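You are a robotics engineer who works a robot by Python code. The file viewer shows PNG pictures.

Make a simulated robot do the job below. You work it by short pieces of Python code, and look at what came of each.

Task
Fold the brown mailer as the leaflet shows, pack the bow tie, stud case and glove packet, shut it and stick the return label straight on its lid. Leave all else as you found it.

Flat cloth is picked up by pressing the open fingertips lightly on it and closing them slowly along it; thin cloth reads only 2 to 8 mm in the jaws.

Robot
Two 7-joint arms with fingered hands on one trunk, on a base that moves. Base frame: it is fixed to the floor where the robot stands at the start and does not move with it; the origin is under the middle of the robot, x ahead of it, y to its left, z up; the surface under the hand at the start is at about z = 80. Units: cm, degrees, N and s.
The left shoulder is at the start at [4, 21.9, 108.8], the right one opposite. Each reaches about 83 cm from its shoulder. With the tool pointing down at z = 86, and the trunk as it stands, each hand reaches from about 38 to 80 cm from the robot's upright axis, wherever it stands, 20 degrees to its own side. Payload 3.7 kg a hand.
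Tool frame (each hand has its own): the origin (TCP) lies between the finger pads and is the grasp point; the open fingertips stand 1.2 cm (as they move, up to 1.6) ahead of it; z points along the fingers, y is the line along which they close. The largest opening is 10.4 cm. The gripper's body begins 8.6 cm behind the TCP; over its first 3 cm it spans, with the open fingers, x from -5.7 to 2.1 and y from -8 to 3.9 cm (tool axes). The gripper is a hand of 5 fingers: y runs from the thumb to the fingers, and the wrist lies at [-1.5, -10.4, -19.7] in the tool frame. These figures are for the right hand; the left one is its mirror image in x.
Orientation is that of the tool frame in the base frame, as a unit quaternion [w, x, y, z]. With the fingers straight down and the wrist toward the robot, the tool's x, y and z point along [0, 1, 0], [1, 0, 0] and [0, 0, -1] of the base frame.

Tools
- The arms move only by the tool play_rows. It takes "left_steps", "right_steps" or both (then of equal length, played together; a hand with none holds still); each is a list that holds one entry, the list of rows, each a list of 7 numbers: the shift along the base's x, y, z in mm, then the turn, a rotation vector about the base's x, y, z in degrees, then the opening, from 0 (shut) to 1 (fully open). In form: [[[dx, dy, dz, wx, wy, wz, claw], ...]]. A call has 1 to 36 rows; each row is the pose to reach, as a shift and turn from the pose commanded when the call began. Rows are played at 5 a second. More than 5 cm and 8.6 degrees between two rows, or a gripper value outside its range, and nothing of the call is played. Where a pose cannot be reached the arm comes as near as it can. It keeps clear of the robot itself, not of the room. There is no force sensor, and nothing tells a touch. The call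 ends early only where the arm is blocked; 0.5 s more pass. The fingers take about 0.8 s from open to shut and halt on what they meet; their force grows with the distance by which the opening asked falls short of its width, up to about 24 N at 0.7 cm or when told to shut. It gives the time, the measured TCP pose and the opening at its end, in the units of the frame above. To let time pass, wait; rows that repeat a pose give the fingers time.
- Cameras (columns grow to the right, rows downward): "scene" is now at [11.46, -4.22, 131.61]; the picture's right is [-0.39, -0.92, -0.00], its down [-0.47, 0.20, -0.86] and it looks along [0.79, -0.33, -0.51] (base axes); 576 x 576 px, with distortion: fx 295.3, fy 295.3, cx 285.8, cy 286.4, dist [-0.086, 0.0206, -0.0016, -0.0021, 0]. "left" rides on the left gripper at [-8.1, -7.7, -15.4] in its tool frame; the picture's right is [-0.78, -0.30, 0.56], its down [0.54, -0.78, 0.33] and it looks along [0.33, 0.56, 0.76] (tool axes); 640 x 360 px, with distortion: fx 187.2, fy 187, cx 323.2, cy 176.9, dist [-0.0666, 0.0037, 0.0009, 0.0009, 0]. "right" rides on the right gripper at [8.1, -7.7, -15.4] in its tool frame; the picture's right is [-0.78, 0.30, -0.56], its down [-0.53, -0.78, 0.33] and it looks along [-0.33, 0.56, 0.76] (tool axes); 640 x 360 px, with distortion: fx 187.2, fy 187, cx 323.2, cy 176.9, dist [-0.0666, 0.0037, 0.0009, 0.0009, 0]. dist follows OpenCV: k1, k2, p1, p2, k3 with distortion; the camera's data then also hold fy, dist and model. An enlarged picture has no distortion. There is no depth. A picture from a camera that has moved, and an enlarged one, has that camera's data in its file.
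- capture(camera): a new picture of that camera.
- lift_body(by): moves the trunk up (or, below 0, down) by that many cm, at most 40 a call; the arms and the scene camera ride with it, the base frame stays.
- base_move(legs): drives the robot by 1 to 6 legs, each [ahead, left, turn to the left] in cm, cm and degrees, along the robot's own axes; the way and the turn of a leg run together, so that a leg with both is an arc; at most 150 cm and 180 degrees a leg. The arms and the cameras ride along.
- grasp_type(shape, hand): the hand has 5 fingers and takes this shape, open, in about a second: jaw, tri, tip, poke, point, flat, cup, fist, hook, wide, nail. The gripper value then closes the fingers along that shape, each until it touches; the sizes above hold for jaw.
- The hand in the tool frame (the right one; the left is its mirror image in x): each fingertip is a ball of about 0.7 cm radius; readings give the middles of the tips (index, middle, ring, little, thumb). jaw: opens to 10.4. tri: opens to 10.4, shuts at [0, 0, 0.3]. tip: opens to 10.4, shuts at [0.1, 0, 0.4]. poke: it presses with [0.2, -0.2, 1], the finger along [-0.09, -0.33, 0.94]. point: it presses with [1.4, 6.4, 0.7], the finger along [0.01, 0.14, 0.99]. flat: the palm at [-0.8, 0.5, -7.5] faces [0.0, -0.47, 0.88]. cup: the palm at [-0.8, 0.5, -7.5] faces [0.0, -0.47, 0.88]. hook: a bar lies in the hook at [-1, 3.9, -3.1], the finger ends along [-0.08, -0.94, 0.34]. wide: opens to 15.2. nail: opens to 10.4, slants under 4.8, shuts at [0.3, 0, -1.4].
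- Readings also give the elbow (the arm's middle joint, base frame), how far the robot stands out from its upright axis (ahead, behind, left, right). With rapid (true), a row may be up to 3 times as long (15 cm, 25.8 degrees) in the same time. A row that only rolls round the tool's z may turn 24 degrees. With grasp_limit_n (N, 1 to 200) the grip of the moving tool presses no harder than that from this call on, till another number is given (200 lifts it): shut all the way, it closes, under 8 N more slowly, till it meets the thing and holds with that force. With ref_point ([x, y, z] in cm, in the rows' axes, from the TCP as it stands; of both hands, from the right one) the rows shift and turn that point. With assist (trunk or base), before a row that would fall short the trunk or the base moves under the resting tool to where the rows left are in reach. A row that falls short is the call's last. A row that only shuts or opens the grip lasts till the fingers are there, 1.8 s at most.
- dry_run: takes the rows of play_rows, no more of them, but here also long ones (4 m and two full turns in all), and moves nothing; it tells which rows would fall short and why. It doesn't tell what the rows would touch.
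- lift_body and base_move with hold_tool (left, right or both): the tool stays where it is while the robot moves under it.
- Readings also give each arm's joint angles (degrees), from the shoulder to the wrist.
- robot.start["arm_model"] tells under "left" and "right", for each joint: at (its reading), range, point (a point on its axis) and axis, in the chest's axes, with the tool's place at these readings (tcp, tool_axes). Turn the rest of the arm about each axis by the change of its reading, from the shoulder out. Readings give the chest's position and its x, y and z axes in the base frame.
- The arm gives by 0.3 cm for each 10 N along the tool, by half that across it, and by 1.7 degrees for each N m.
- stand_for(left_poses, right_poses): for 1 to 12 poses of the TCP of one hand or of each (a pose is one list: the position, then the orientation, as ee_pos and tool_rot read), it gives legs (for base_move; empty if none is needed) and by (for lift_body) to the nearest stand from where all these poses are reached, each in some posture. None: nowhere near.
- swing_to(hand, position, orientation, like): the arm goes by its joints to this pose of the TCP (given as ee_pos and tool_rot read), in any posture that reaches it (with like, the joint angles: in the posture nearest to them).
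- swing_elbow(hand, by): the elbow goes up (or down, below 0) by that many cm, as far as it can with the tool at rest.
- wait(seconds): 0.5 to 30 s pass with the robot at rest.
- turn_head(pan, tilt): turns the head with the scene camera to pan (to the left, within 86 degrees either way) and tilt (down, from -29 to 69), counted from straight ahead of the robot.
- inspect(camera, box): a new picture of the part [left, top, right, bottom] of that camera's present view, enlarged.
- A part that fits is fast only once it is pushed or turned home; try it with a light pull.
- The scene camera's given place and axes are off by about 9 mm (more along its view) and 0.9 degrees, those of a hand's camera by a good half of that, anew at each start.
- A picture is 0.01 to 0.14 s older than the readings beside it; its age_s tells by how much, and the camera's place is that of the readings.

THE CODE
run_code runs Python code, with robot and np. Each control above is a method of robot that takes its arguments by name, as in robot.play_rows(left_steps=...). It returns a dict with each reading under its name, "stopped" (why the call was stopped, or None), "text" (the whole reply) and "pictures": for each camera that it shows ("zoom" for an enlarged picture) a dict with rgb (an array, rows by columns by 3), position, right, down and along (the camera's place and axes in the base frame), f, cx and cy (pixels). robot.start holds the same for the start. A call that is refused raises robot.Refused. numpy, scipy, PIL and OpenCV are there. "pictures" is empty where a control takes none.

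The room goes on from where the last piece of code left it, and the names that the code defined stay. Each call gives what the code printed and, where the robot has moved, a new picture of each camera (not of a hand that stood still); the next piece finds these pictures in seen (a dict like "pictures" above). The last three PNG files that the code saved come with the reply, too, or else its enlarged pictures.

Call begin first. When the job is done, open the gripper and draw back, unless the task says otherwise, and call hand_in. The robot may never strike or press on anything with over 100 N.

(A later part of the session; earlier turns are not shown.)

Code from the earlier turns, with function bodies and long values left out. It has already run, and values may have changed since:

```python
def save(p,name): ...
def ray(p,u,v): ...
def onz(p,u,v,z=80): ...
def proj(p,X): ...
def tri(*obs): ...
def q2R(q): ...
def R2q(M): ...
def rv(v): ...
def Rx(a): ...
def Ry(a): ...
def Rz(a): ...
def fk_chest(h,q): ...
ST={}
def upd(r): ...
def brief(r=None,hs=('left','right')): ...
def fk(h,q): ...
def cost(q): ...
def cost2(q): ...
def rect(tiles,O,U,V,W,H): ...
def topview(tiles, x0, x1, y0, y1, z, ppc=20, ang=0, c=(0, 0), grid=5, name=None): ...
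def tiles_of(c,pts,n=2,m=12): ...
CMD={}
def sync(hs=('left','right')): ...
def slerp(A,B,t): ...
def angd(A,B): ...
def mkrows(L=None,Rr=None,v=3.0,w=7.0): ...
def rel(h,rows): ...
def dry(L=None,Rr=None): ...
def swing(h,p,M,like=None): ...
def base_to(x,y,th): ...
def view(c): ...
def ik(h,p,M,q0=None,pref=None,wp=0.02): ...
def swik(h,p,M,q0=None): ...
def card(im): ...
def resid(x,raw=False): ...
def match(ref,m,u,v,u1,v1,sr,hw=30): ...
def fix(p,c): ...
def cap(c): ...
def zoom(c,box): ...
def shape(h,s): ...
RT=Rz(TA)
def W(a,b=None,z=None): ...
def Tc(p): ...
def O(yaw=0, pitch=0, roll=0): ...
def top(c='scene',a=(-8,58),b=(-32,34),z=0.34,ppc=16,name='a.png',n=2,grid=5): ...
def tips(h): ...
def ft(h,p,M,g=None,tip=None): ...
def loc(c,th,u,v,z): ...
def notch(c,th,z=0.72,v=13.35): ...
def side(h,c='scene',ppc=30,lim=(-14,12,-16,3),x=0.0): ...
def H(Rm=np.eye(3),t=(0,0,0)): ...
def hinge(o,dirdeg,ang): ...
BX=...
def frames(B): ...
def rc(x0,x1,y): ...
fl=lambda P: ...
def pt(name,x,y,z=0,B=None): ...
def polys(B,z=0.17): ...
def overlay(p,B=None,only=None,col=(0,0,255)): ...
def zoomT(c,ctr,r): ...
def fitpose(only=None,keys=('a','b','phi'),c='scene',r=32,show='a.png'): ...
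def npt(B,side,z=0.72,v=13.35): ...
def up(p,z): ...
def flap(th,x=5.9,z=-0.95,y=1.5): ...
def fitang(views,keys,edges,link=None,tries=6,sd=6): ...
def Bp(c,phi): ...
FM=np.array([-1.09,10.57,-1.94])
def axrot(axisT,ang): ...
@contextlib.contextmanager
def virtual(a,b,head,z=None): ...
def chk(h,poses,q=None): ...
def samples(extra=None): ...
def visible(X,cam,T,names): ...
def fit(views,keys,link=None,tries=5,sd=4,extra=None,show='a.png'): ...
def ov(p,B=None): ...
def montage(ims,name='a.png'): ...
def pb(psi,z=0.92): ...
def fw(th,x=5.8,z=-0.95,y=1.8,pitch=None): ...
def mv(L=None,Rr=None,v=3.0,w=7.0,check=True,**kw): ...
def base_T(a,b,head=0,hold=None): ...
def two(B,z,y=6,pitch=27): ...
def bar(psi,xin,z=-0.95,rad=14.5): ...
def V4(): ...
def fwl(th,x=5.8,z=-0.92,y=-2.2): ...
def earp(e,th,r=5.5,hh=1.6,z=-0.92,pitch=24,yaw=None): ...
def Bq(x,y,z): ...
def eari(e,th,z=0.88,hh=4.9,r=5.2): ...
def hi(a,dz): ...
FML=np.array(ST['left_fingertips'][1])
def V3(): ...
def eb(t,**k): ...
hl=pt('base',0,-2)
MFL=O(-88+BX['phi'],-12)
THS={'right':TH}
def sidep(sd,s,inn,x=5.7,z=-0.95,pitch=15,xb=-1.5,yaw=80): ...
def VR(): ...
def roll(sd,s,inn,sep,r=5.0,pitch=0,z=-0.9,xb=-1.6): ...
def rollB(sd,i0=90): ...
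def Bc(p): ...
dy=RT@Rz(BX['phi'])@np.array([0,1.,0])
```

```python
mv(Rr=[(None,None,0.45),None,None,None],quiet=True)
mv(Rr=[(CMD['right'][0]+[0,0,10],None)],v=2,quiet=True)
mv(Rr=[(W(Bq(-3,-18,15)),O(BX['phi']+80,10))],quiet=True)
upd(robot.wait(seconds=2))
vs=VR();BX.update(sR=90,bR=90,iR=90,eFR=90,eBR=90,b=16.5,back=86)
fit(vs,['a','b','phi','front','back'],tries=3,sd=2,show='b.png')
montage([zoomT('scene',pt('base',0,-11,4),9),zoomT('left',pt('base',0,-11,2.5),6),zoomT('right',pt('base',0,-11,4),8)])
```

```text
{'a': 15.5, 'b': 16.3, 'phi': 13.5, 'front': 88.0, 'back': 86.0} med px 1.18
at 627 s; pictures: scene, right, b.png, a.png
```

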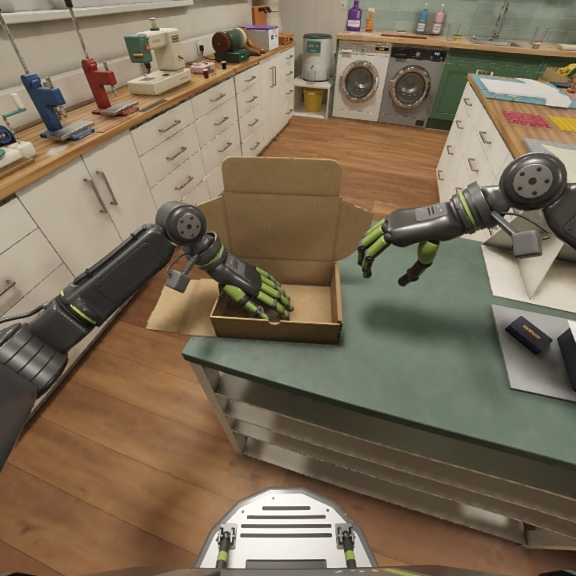

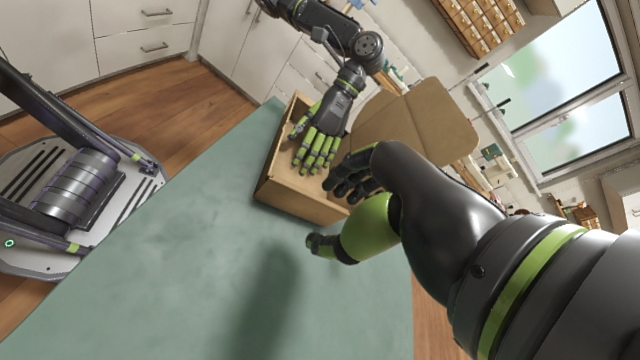

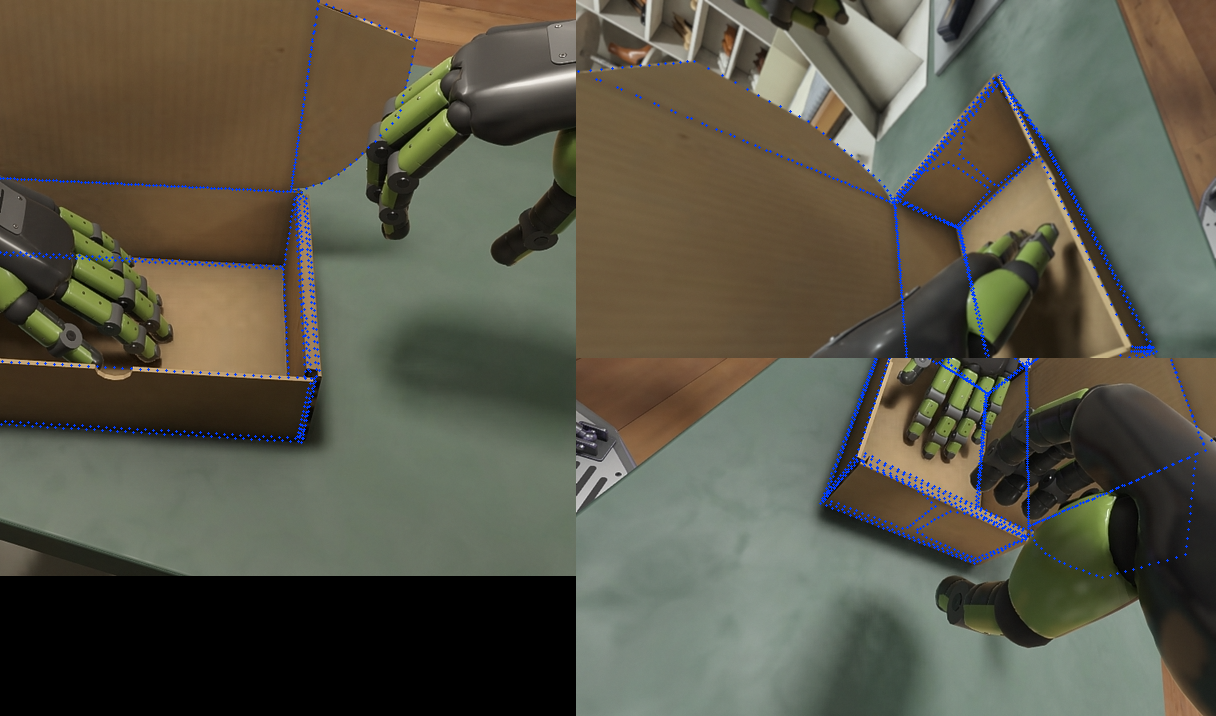

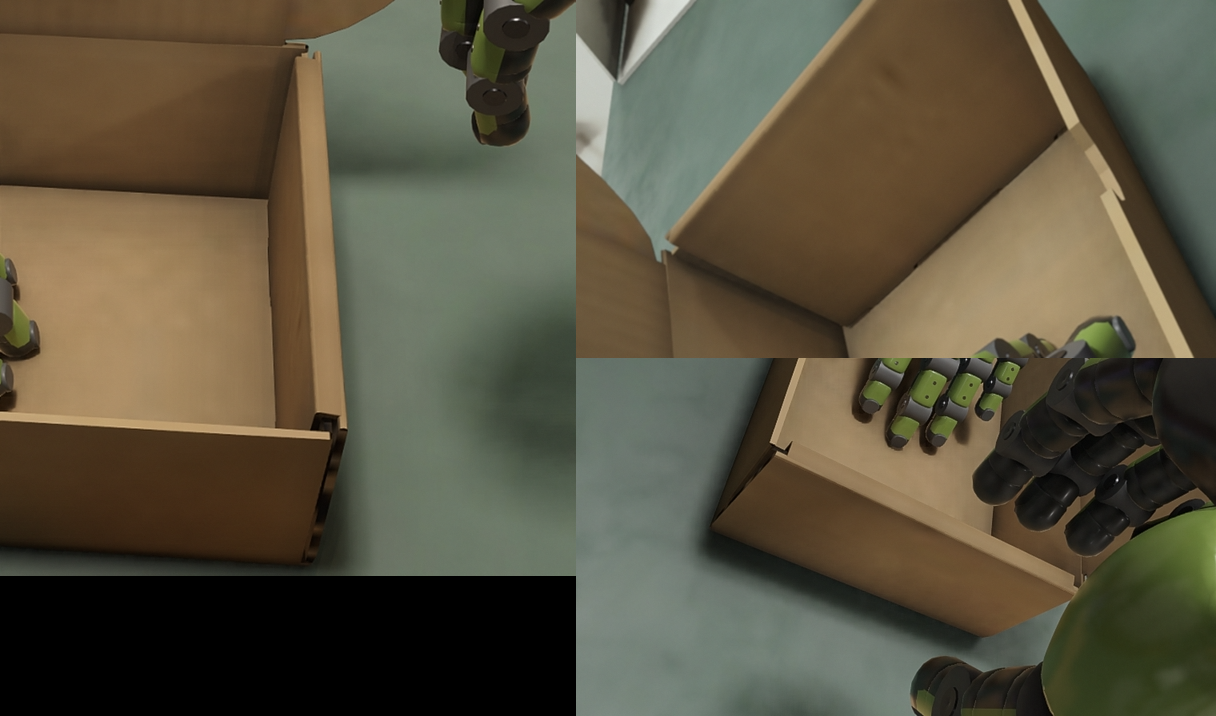

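```python
mv(L=[ft('left',up(hl,12),MFL,tip=FML),ft('left',Bq(-2,12,13),O(BX['phi']-80,0),tip=FML)],quiet=True)
shape('left','poke');shape('right','flat')
base_T(-32,9,5,'both');upd(robot.turn_head(pan=5,tilt=48))
hf=pt('base',-0.2,2.5);MF=O(88+BX['phi'],-12)
mv(Rr=[ft('right',up(hf,12),MF,tip=FM),ft('right',up(hf,2.5),MF,tip=FM)],L=[ft('left',Bq(-2,14,11),O(BX['phi']-72,20))],quiet=True)
mv(Rr=[ft('right',up(hf,-0.2),MF,tip=FM)],v=1)
def VL(): return [zoomT('scene',pt('base',0,10,6),18),zoomT('right',pt('base',0,12,6),13),zoomT('left',pt('base',-2,14,5),12)]
BX.update(eFL=95,eBL=86);fit(VL(),['a','b','phi','eFL','eBL'],tries=3,sd=2,show='b.png')
e='eFL'
mv(L=[hi(eari(e,108,hh=5.2),4),eari(e,108,hh=5.2)],v=1.5,quiet=True)
mv(L=[eari(e,t,hh=5.2) for t in (100,94,88,82,76,76,76,80,84)]+[hi(eari(e,86,hh=5.2),5)],v=1,quiet=True)
mv(L=[ft('left',Bq(-2,24,13),O(BX['phi']-75,24))],quiet=True)
BX.update(eFL=89);fit(VL(),['eFL','eBL'],tries=4,sd=3)
```

```text
left poke 0.0 [[-0.13, 0.35, 0.54], [0.96, -0.36, -4.17], [2.46, -0.72, -4.88], [3.9, -0.8, -5.5], [-1.25, 0.07, -3.89]]
right flat 9.6 [[1.13, 9.14, -1.93], [-1.05, 10.02, -1.29], [-3.21, 9.08, -1.84], [-5.37, 7.1, -3.08], [4.42, 5.52, -4.71]]
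base None [-32.16   8.86] 4.9
r at [57.15  4.01 80.58] err [-0.2  -0.03  0.48] rot 1.1 gap 0.0 q [ 74  28 -81  86  93 -70 -43]
{'a': 15.5, 'b': 16.6, 'phi': 12.9, 'eFL': 94.4, 'eBL': 84.7} med px 0.64
{'eFL': 84.5, 'eBL': 84.7} med px 0.79
at 649 s; pictures: scene, right, left, b.png, a.png
```

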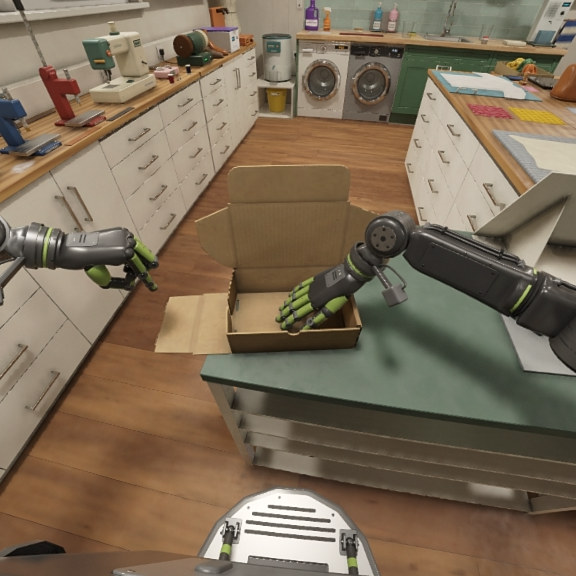

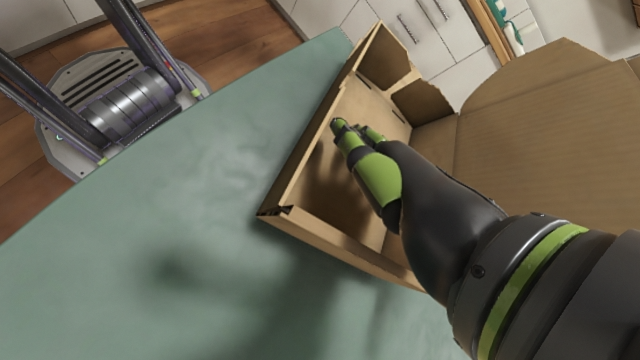

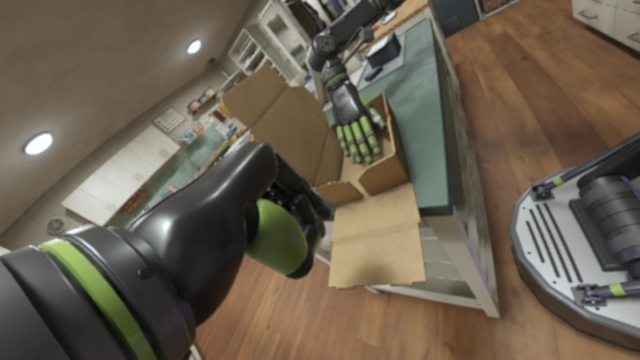

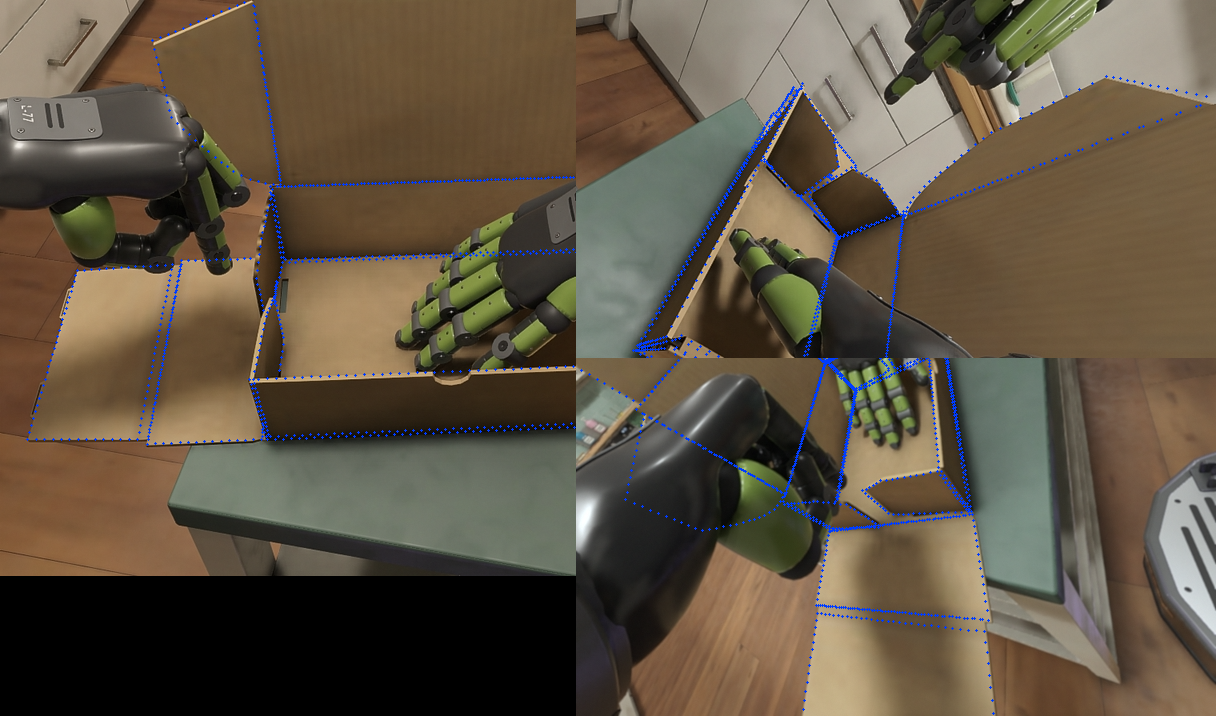

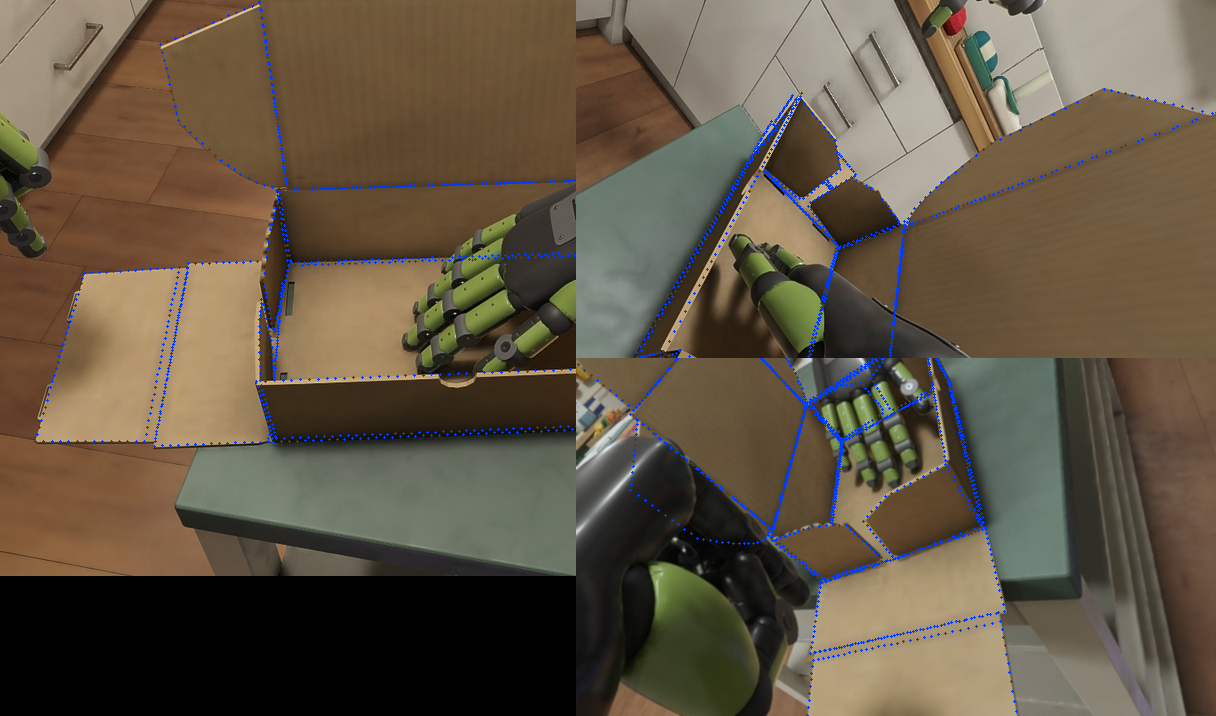

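```python
mv(L=[ft('left',Bq(-1.5,27,11),O(BX['phi']-80,22))],quiet=True)
shape('left','nail');mv(L=[(None,None,0.44),None,None,None],quiet=True);THS['left']=np.array(ST['left_fingertips'][4]);print(THS)
a0=sidep('L',0,0,8.6,-1.5,28);a1=sidep('L',0,0,5.7,-1.5,28)
mv(L=[hi(a0,8),hi(a0,2)],quiet=True);mv(L=[a0,a1],v=0.9,quiet=True)
mv(L=[sidep('L',s,min(s,25),pitch=28-s*0.25) for s in range(0,46,3)],v=1)
BX.update(sL=42,bL=14,iL=14);fit(VL(),['a','b','phi','sL','bL'],link={'iL':'bL'},tries=4,sd=3)
```

```text
left nail 9.75 [[-0.03, 5.77, 0.31], [0.94, -0.46, -4.69], [2.58, -0.72, -5.55], [3.73, -0.89, -6.24], [0.0, -5.7, 0.22]]
{'right': array([ 0.03, -3.1 , -1.55]), 'left': array([-0.1 , -2.95, -1.4 ])}
l at [55.81 29.32 90.2 ] err [ 0.02 -0.19 -0.11] rot 0.4 gap 4.63 q [ 37  55 -26 106 102 -70 -41]
{'a': 15.5, 'b': 16.6, 'phi': 13.1, 'sL': 49.6, 'bL': 5.5} med px 0.89
at 659 s; pictures: scene, left, a.png
```

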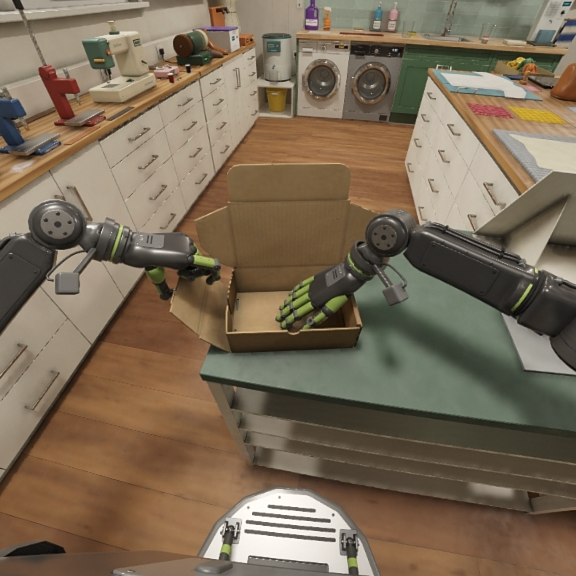

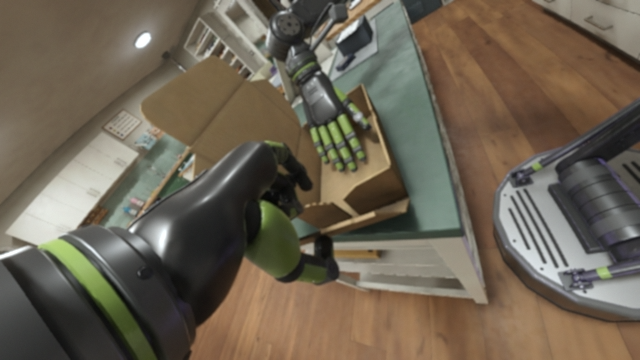

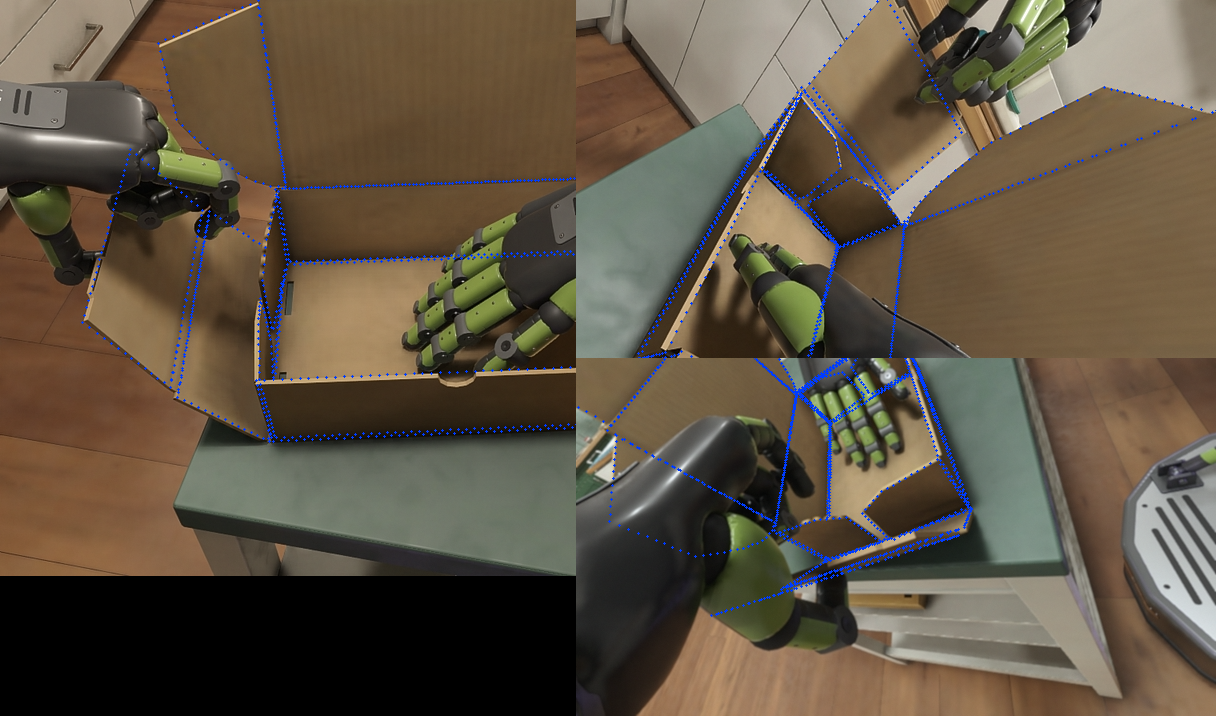

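```python
mv(L=[sidep('L',s,11+(s-50)*0.15,pitch=16-(s-50)*0.25,x=5.7) for s in range(50,91,4)]+[sidep('L',90,i,pitch=6-(i-16)*0.04,x=5.6) for i in range(22,65,6)],v=1)
BX.update(sL=90,bL=32,iL=32);fit(VL(),['a','b','phi','sL','bL'],link={'iL':'bL'},tries=3,sd=3)
```

```text
l at [56.97 16.42 90.14] err [-0.03 -0.12  0.15] rot 0.2 gap 4.51 q [ 56  34 -45 105  79 -79 -17]
{'a': 15.5, 'b': 16.7, 'phi': 13.0, 'sL': 91.0, 'bL': 33.6} med px 1.09
at 664 s; pictures: scene, left, a.png
```

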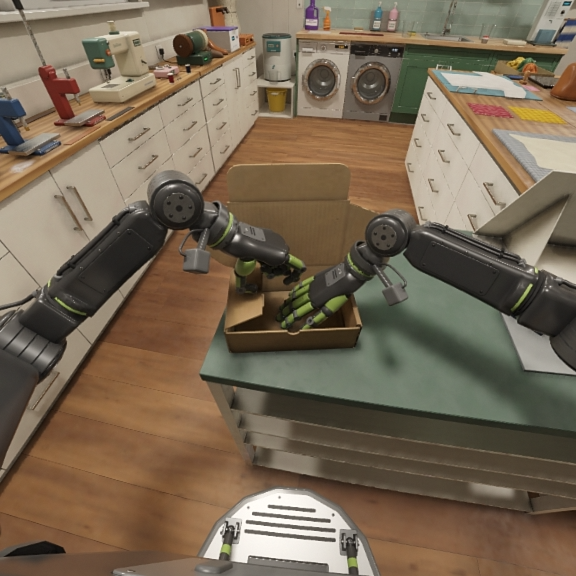

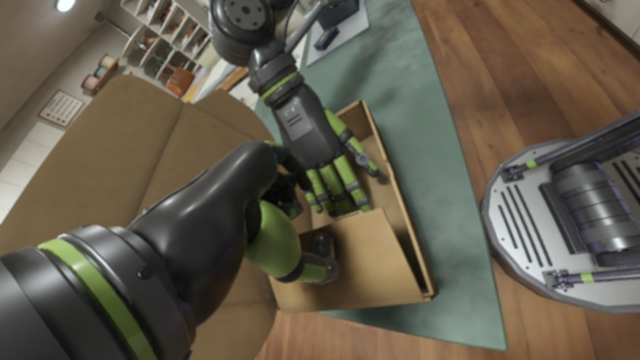

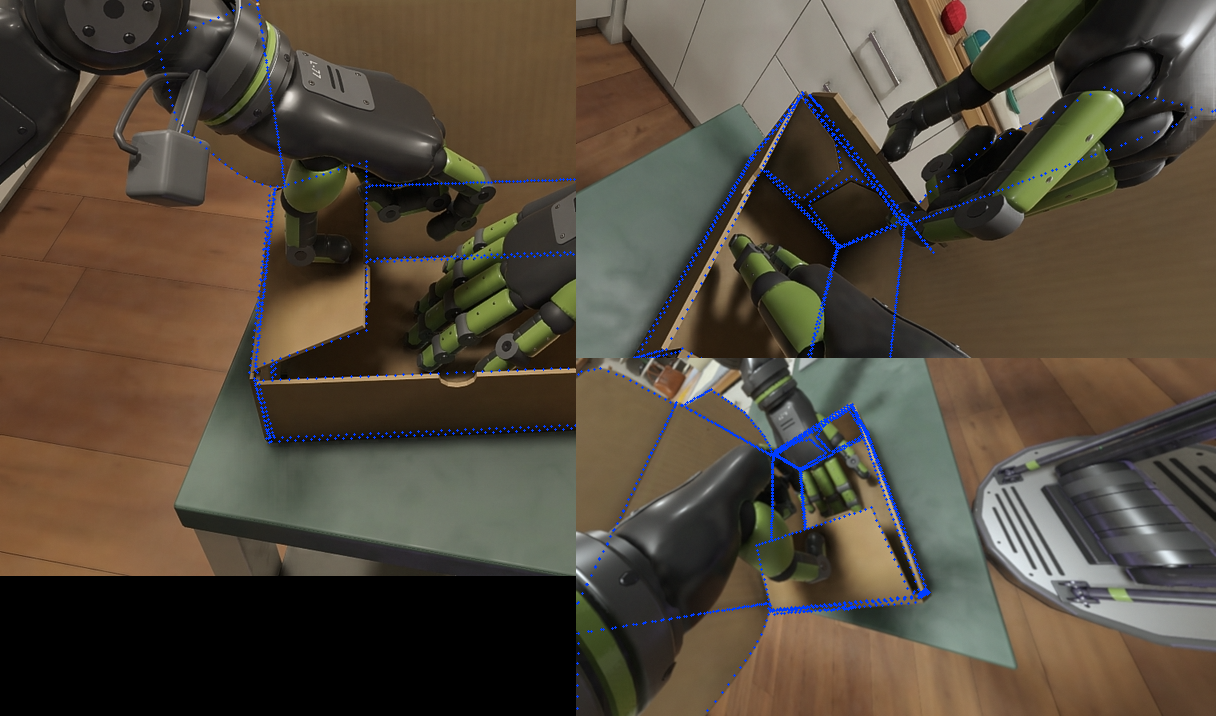

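```python
mv(L=[sidep('L',90,i,pitch=4-(i-64)*0.08,x=5.5) for i in range(68,109,4)],v=1)
upd(robot.wait(seconds=4));vh=VL()
mv(L=[sidep('L',90,i,pitch=4-(i-64)*0.08,x=5.5) for i in range(101,63,-7)]+[sidep('L',s,50,pitch=6,x=5.6) for s in (85,78,70,62,54)],v=1.2,quiet=True)
mv(L=[ft('left',Bq(-1.5,21,17),O(BX['phi']-80,10),tip=THS['left'])],quiet=True)
shape('left','jaw');upd(robot.wait(seconds=0.6))
vs=VL();montage(vh,'b.png')
BX.update(sL=64,bL=36,iL=28);fit(vs,['a','b','phi','sL','bL','iL','eFL','eBL'],tries=4,sd=4)
```

```text
l at [57.02 15.43 85.78] err [-0.03 -0.21  0.25] rot 0.3 gap 4.61 q [ 54  32 -49 102  74 -77 -18]
left jaw 9.33 [[-0.6, 5.61, 0.35], [1.1, 5.12, 0.51], [2.69, 5.33, 0.18], [4.3, 4.74, -1.4], [-0.08, -5.63, 0.16]]
{'a': 15.6, 'b': 16.6, 'phi': 13.1, 'sL': 64.1, 'bL': 54.7, 'iL': 12.9, 'eFL': 90.1, 'eBL': 90.7} med px 0.53
at 678 s; pictures: scene, left, b.png, a.png
```

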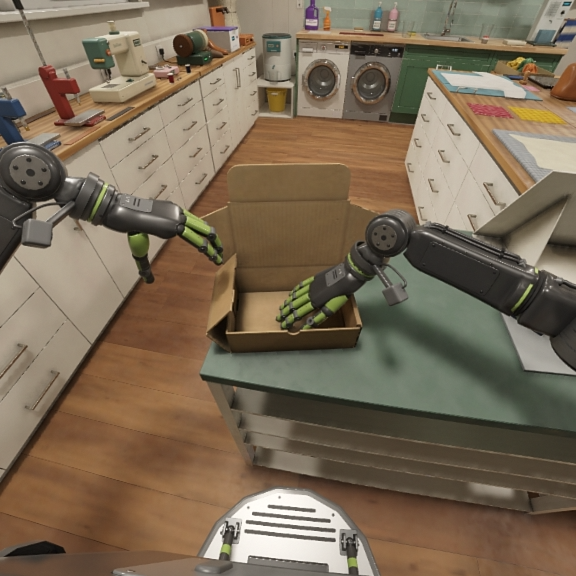

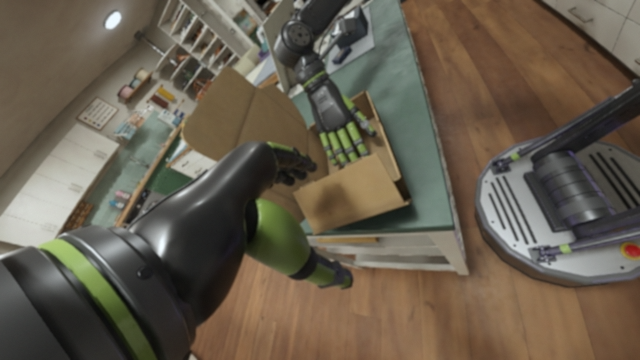

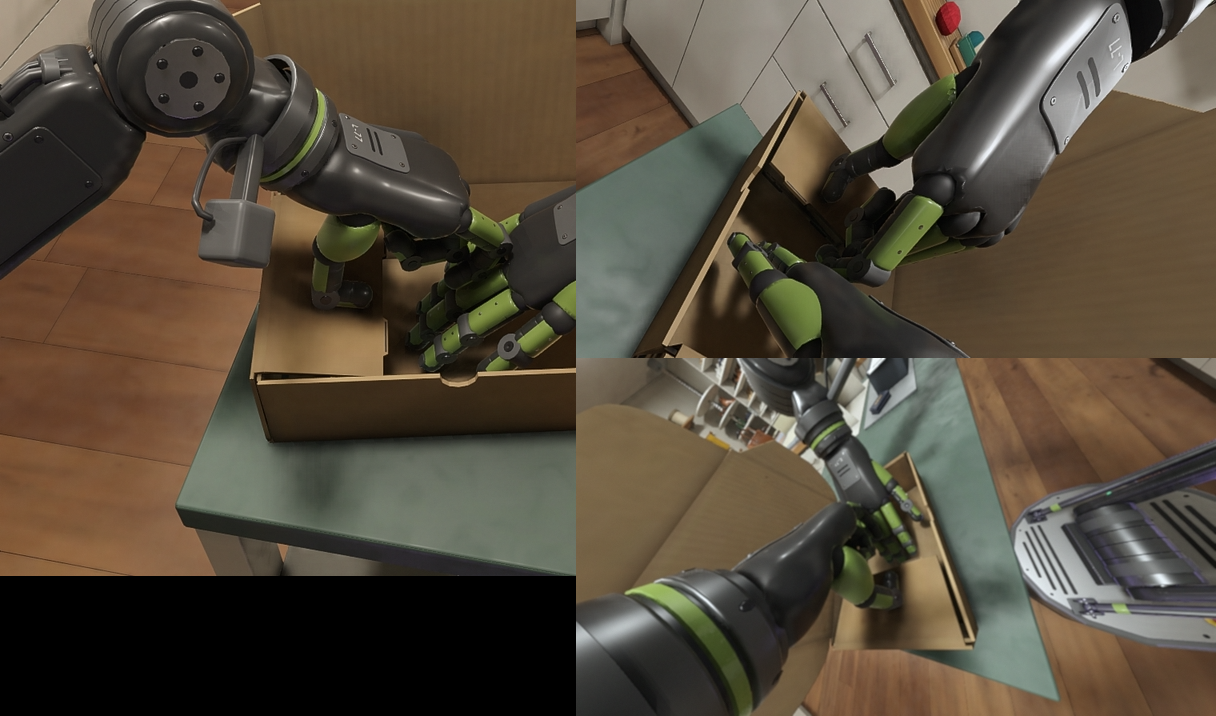

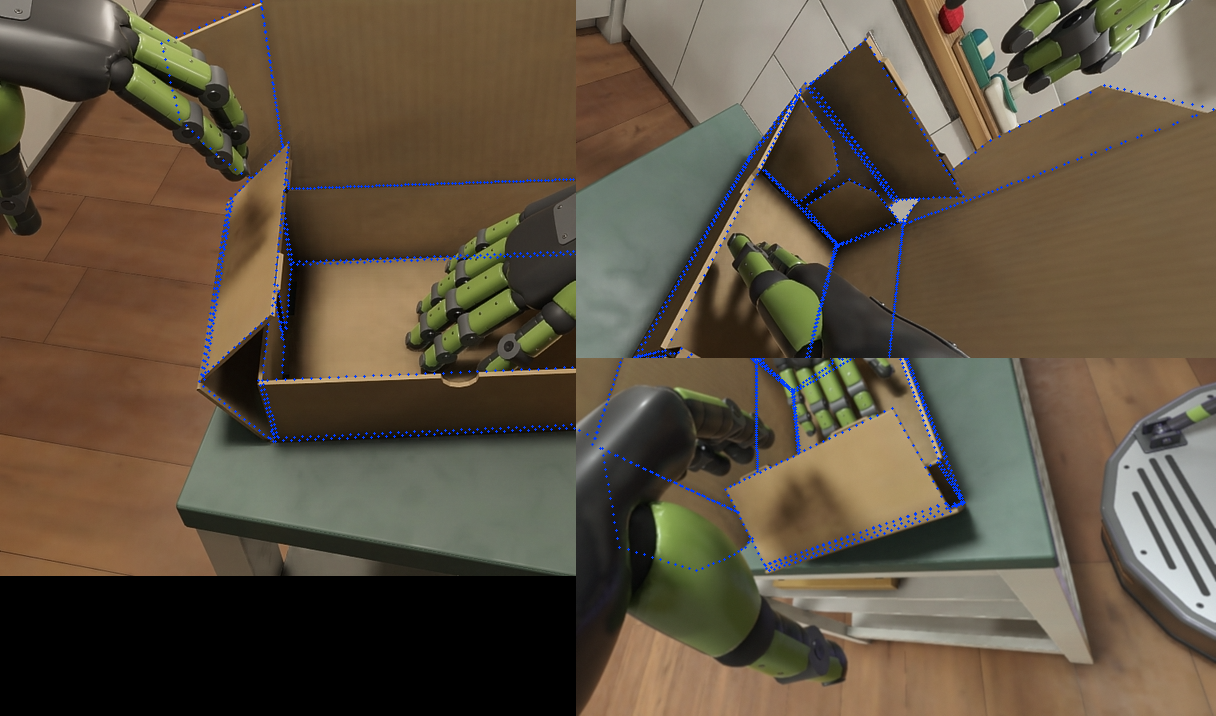

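```python
def rollB(sd):
    out=[]
    for psi in np.linspace(0,40,9)[1:]:
        out.append(roll(sd,90,90+psi,7.6-1.6*max(0,psi-20)/20,pitch=max(0,12-psi*0.5)))
    ps=np.linspace(40,90,200);sp=-11.2+5*np.cos(np.radians(ps))+0.9*np.sin(np.radians(ps))+12.8
    for s_ in np.linspace(6.0,2.5,9)[1:]:
        a=roll(sd,90,90+np.interp(-s_,-sp,ps),s_);out+=[a,a]
    return out
A=[roll('L',64+26*k,68+22*k,7.6,pitch=25-13*k) for k in np.linspace(0,1,9)];Bw=rollB('L')
mv(L=[roll('L',64,68,7.6,pitch=25,z=-4)]+[None]*3+[roll('L',64,68,7.6,pitch=25,z=-2)],v=2,quiet=True)
mv(L=A+Bw[:8],v=1.5);print(np.array([Bc(t) for t in tips('left')])[:,1:].ravel());i1=zoomT('scene',pt('base',0,10,5),11)
mv(L=Bw[8:]+[None]*6,v=1.5,grasp_limit_n=200);print(ST['left_finger_gap'],np.array([Bc(t) for t in tips('left')])[:,1:].ravel())
montage([i1,zoomT('scene',pt('base',0,10,5),11)])
```

```text
l at [55.81 22.18 85.39] err [ 0.08 -0.17  0.06] rot 0.3 gap 4.48 q [ 51  40 -44 102  85 -82 -35]
[ 6.66  4.98  6.67  5.03  6.64  5.37  6.39  6.58 12.8   5.03]
l at [55.64 23.55 83.46] err [ 0.07 -0.54  0.74] rot 0.9 gap 2.24 q [ 48  42 -43 102  86 -79 -39]
2.24 [ 9.18  3.23  9.12  3.2   9.18  3.6   9.26  4.82 12.4   3.35]
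at 690 s; pictures: scene, left, a.png
```

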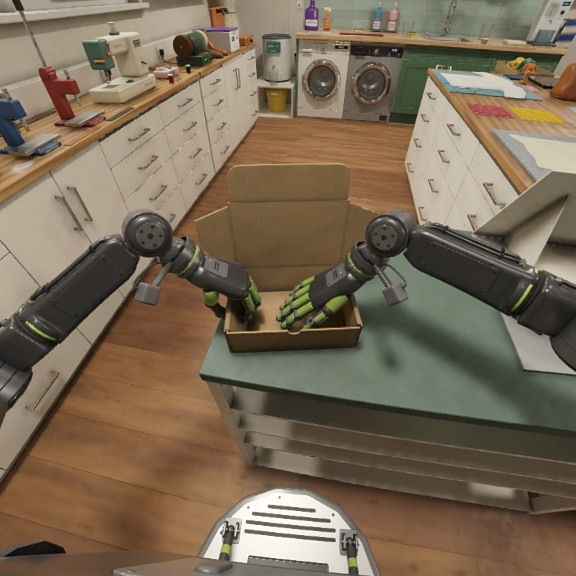

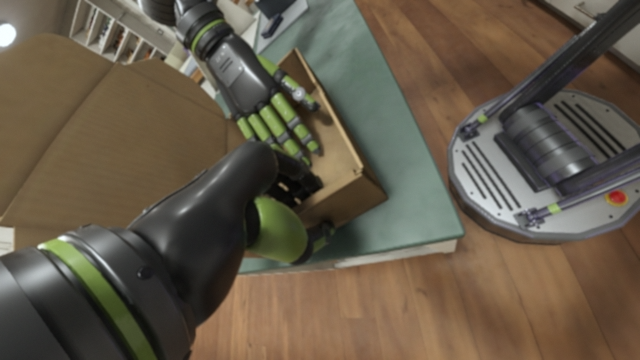

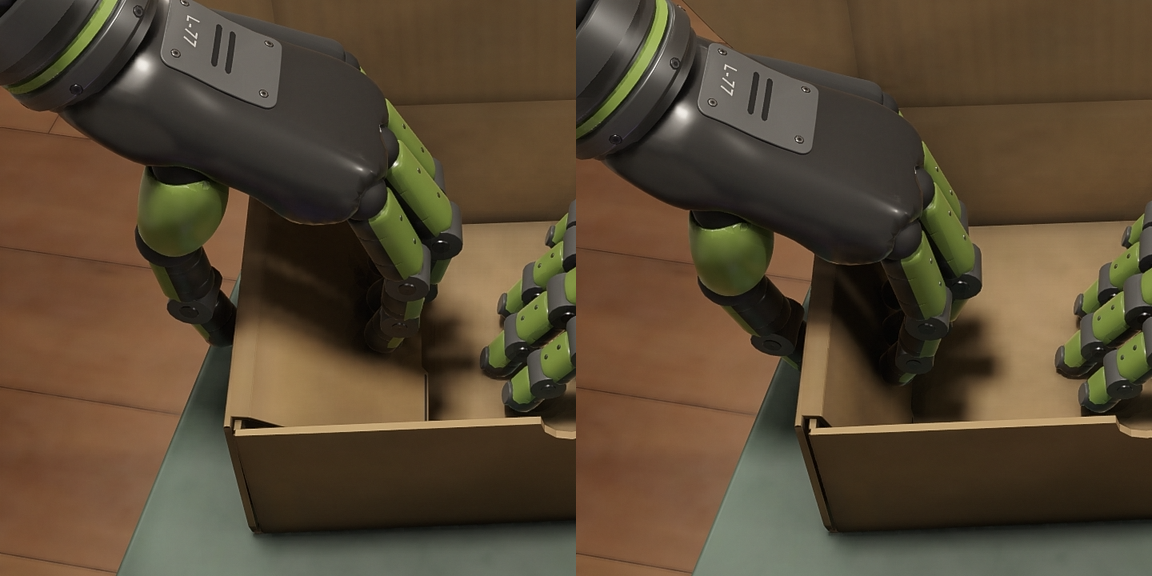

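```python
def pr(h): print(ST[h+'_finger_gap'],np.array(ST[h+'_ee_pos'])-CMD[h][0],np.array([Bc(t) for t in tips(h)])[:,1:].ravel())
dy=RT@Rz(BX['phi'])@np.array([0,1.,0])
mv(L=[(CMD['left'][0]-0.3*dy,None,0.33)]+[None]*4,quiet=True);pr('left')
mv(L=[(CMD['left'][0]+[0,0,-0.2],None,0.33),None],quiet=True);pr('left')
mv(L=[(None,None,0.0)]+[None]*5,quiet=True);pr('left')
for k in range(3):
    mv(L=[(CMD['left'][0]+0.1*dy,None,0.0)]+[None]*6,quiet=True);pr('left')
montage([zoomT('scene',pt('base',0,11,4),9),zoomT('right',pt('base',-4,11,0.5),3.5),zoomT('right',pt('base',4,11,0.5),3.5)])
```

```text
3.42 [-0.07 -0.14  0.01] [ 8.78  2.35  8.61  2.48  8.82  2.74  8.85  4.05 13.06  2.53]
3.4 [-0.1  -0.14  0.09] [ 8.78  2.24  8.61  2.37  8.83  2.63  8.85  3.95 13.06  2.4 ]
2.32 [ 0.04  0.07 -0.11] [ 9.21  2.13  9.24  2.12  9.27  2.58  9.26  3.69 12.41  2.19]
2.26 [-0.17 -0.04 -0.04] [ 9.29  2.18  9.25  2.2   9.4   2.64  9.28  3.77 12.36  2.38]
2.23 [ 0.02  0.02 -0.14] [ 9.43  2.09  9.43  2.05  9.44  2.42  9.42  3.68 12.41  2.27]
2.01 [-0.02  0.09  0.01] [ 9.84  2.29  9.86  2.24  9.83  2.66  9.86  3.75 12.47  2.46]
at 700 s; pictures: scene, left, a.png
```

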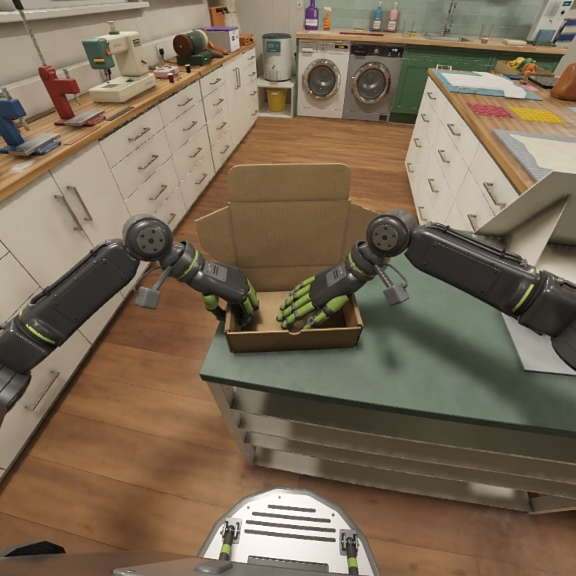

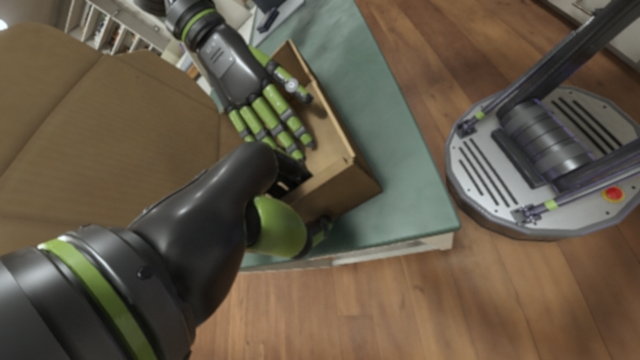

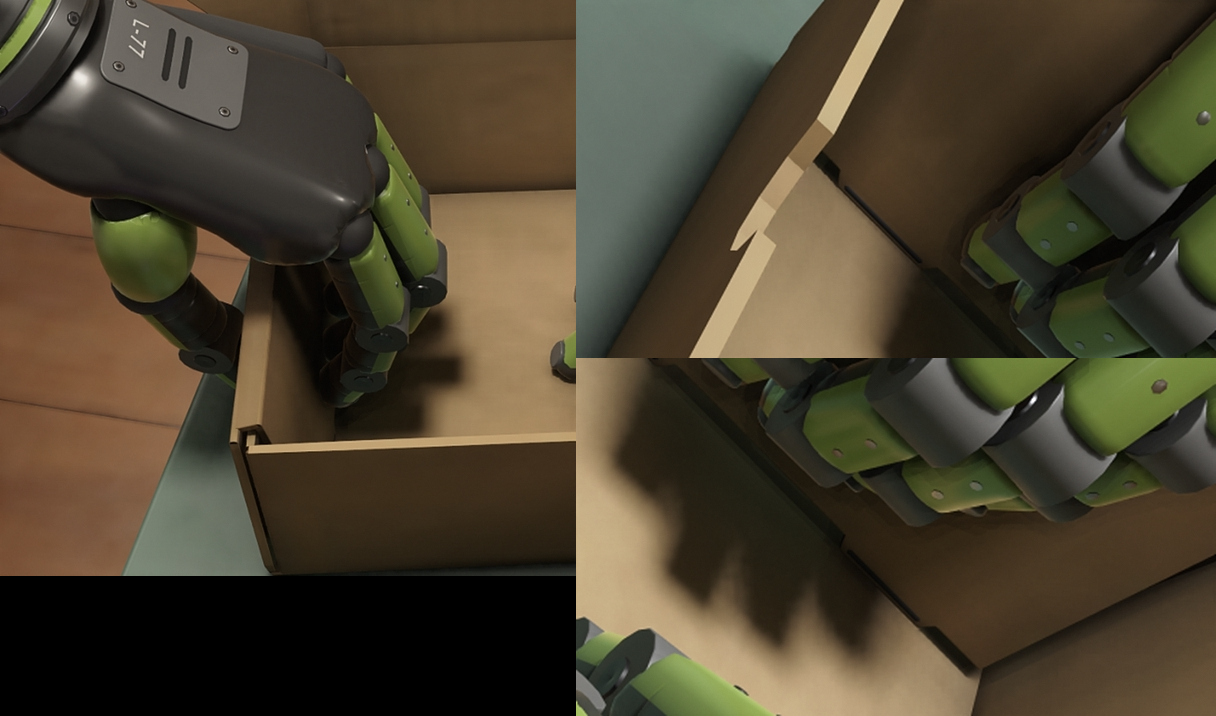

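```python
for k in range(5):
    mv(L=[(CMD['left'][0]+0.1*dy,None,0.0)]+[None]*7,quiet=True);pr('left')
    if ST['left_finger_gap']<1.5: break
mv(L=[None]*6,quiet=True);pr('left')
montage([zoomT('scene',pt('base',0,11,4),9),zoomT('right',pt('base',-4,11,0.5),3.5),zoomT('right',pt('base',4,11,0.5),3.5)])
```

```text
1.23 [ 0.03  0.04 -0.07] [10.28  2.17 10.14  2.16 10.13  2.59 10.15  3.69 12.2   2.39]
1.23 [ 0.03  0.03 -0.06] [10.27  2.18 10.23  2.19 10.12  2.6  10.14  3.7  12.19  2.4 ]
at 703 s; pictures: scene, left, a.png
```

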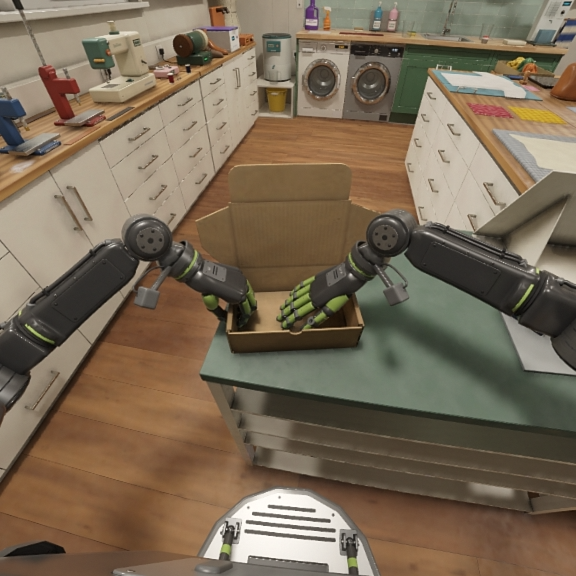

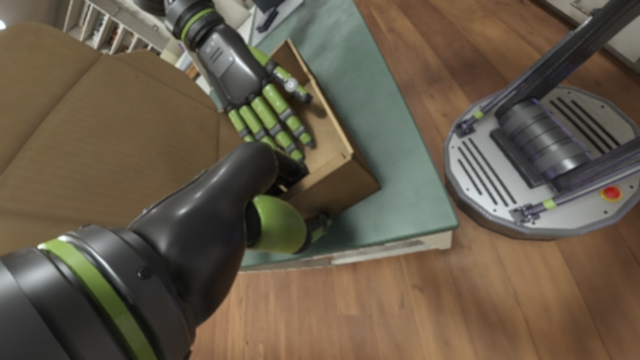

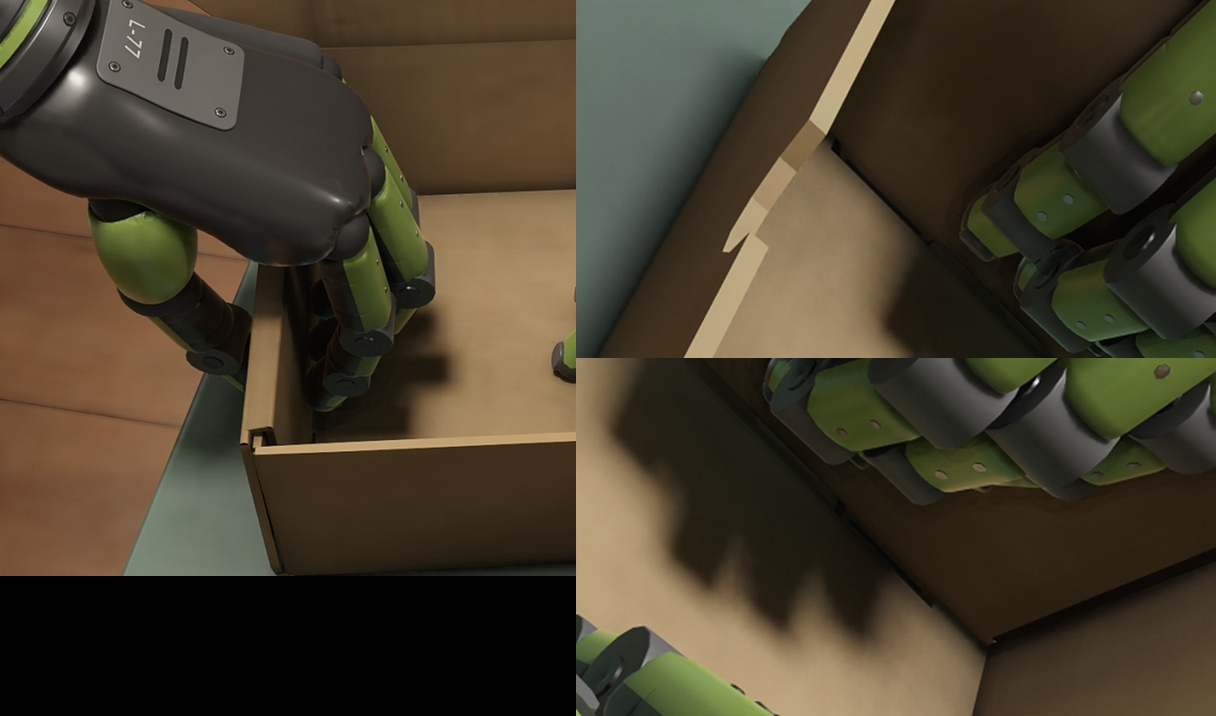

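```python
mv(L=[(None,None,0.45),None,None,None],quiet=True)
mv(L=[(CMD['left'][0]+[0,0,10],None)],v=2,quiet=True)
mv(L=[(W(Bq(-4,20,16)),O(BX['phi']-75,10))],Rr=[ft('right',up(hf,12),MF,tip=FM)],quiet=True)
mv(Rr=[ft('right',Bq(-3,-12,15),O(BX['phi']+75,0),tip=FM)],quiet=True)
upd(robot.wait(seconds=2))
BX.update(sL=90,bL=90,iL=90,eFL=90,eBL=90,b=16.3)
def VB(): return [zoomT('scene',pt('base',3,0,10),22),zoomT('left',pt('base',0,0,6),16),zoomT('right',pt('base',0,0,6),16)]
fit(VB(),['a','b','phi','front','back','lid','wL','wR','tuck'],tries=3,sd=2,show='b.png',extra={'back':[0,2],'front':[0,1,2]})
montage([zoomT('scene',pt('base',0,0,4),15),zoomT('left',pt('base',0,-11,2.5),6),zoomT('right',pt('base',0,11,2.5),6)])
```

```text
{'a': 15.5, 'b': 16.3, 'phi': 13.3, 'front': 86.3, 'back': 87.0, 'lid': -2.0, 'wL': 5.0, 'wR': 0.2, 'tuck': 1.8} med px 0.94
at 712 s; pictures: scene, right, left, b.png, a.png
```

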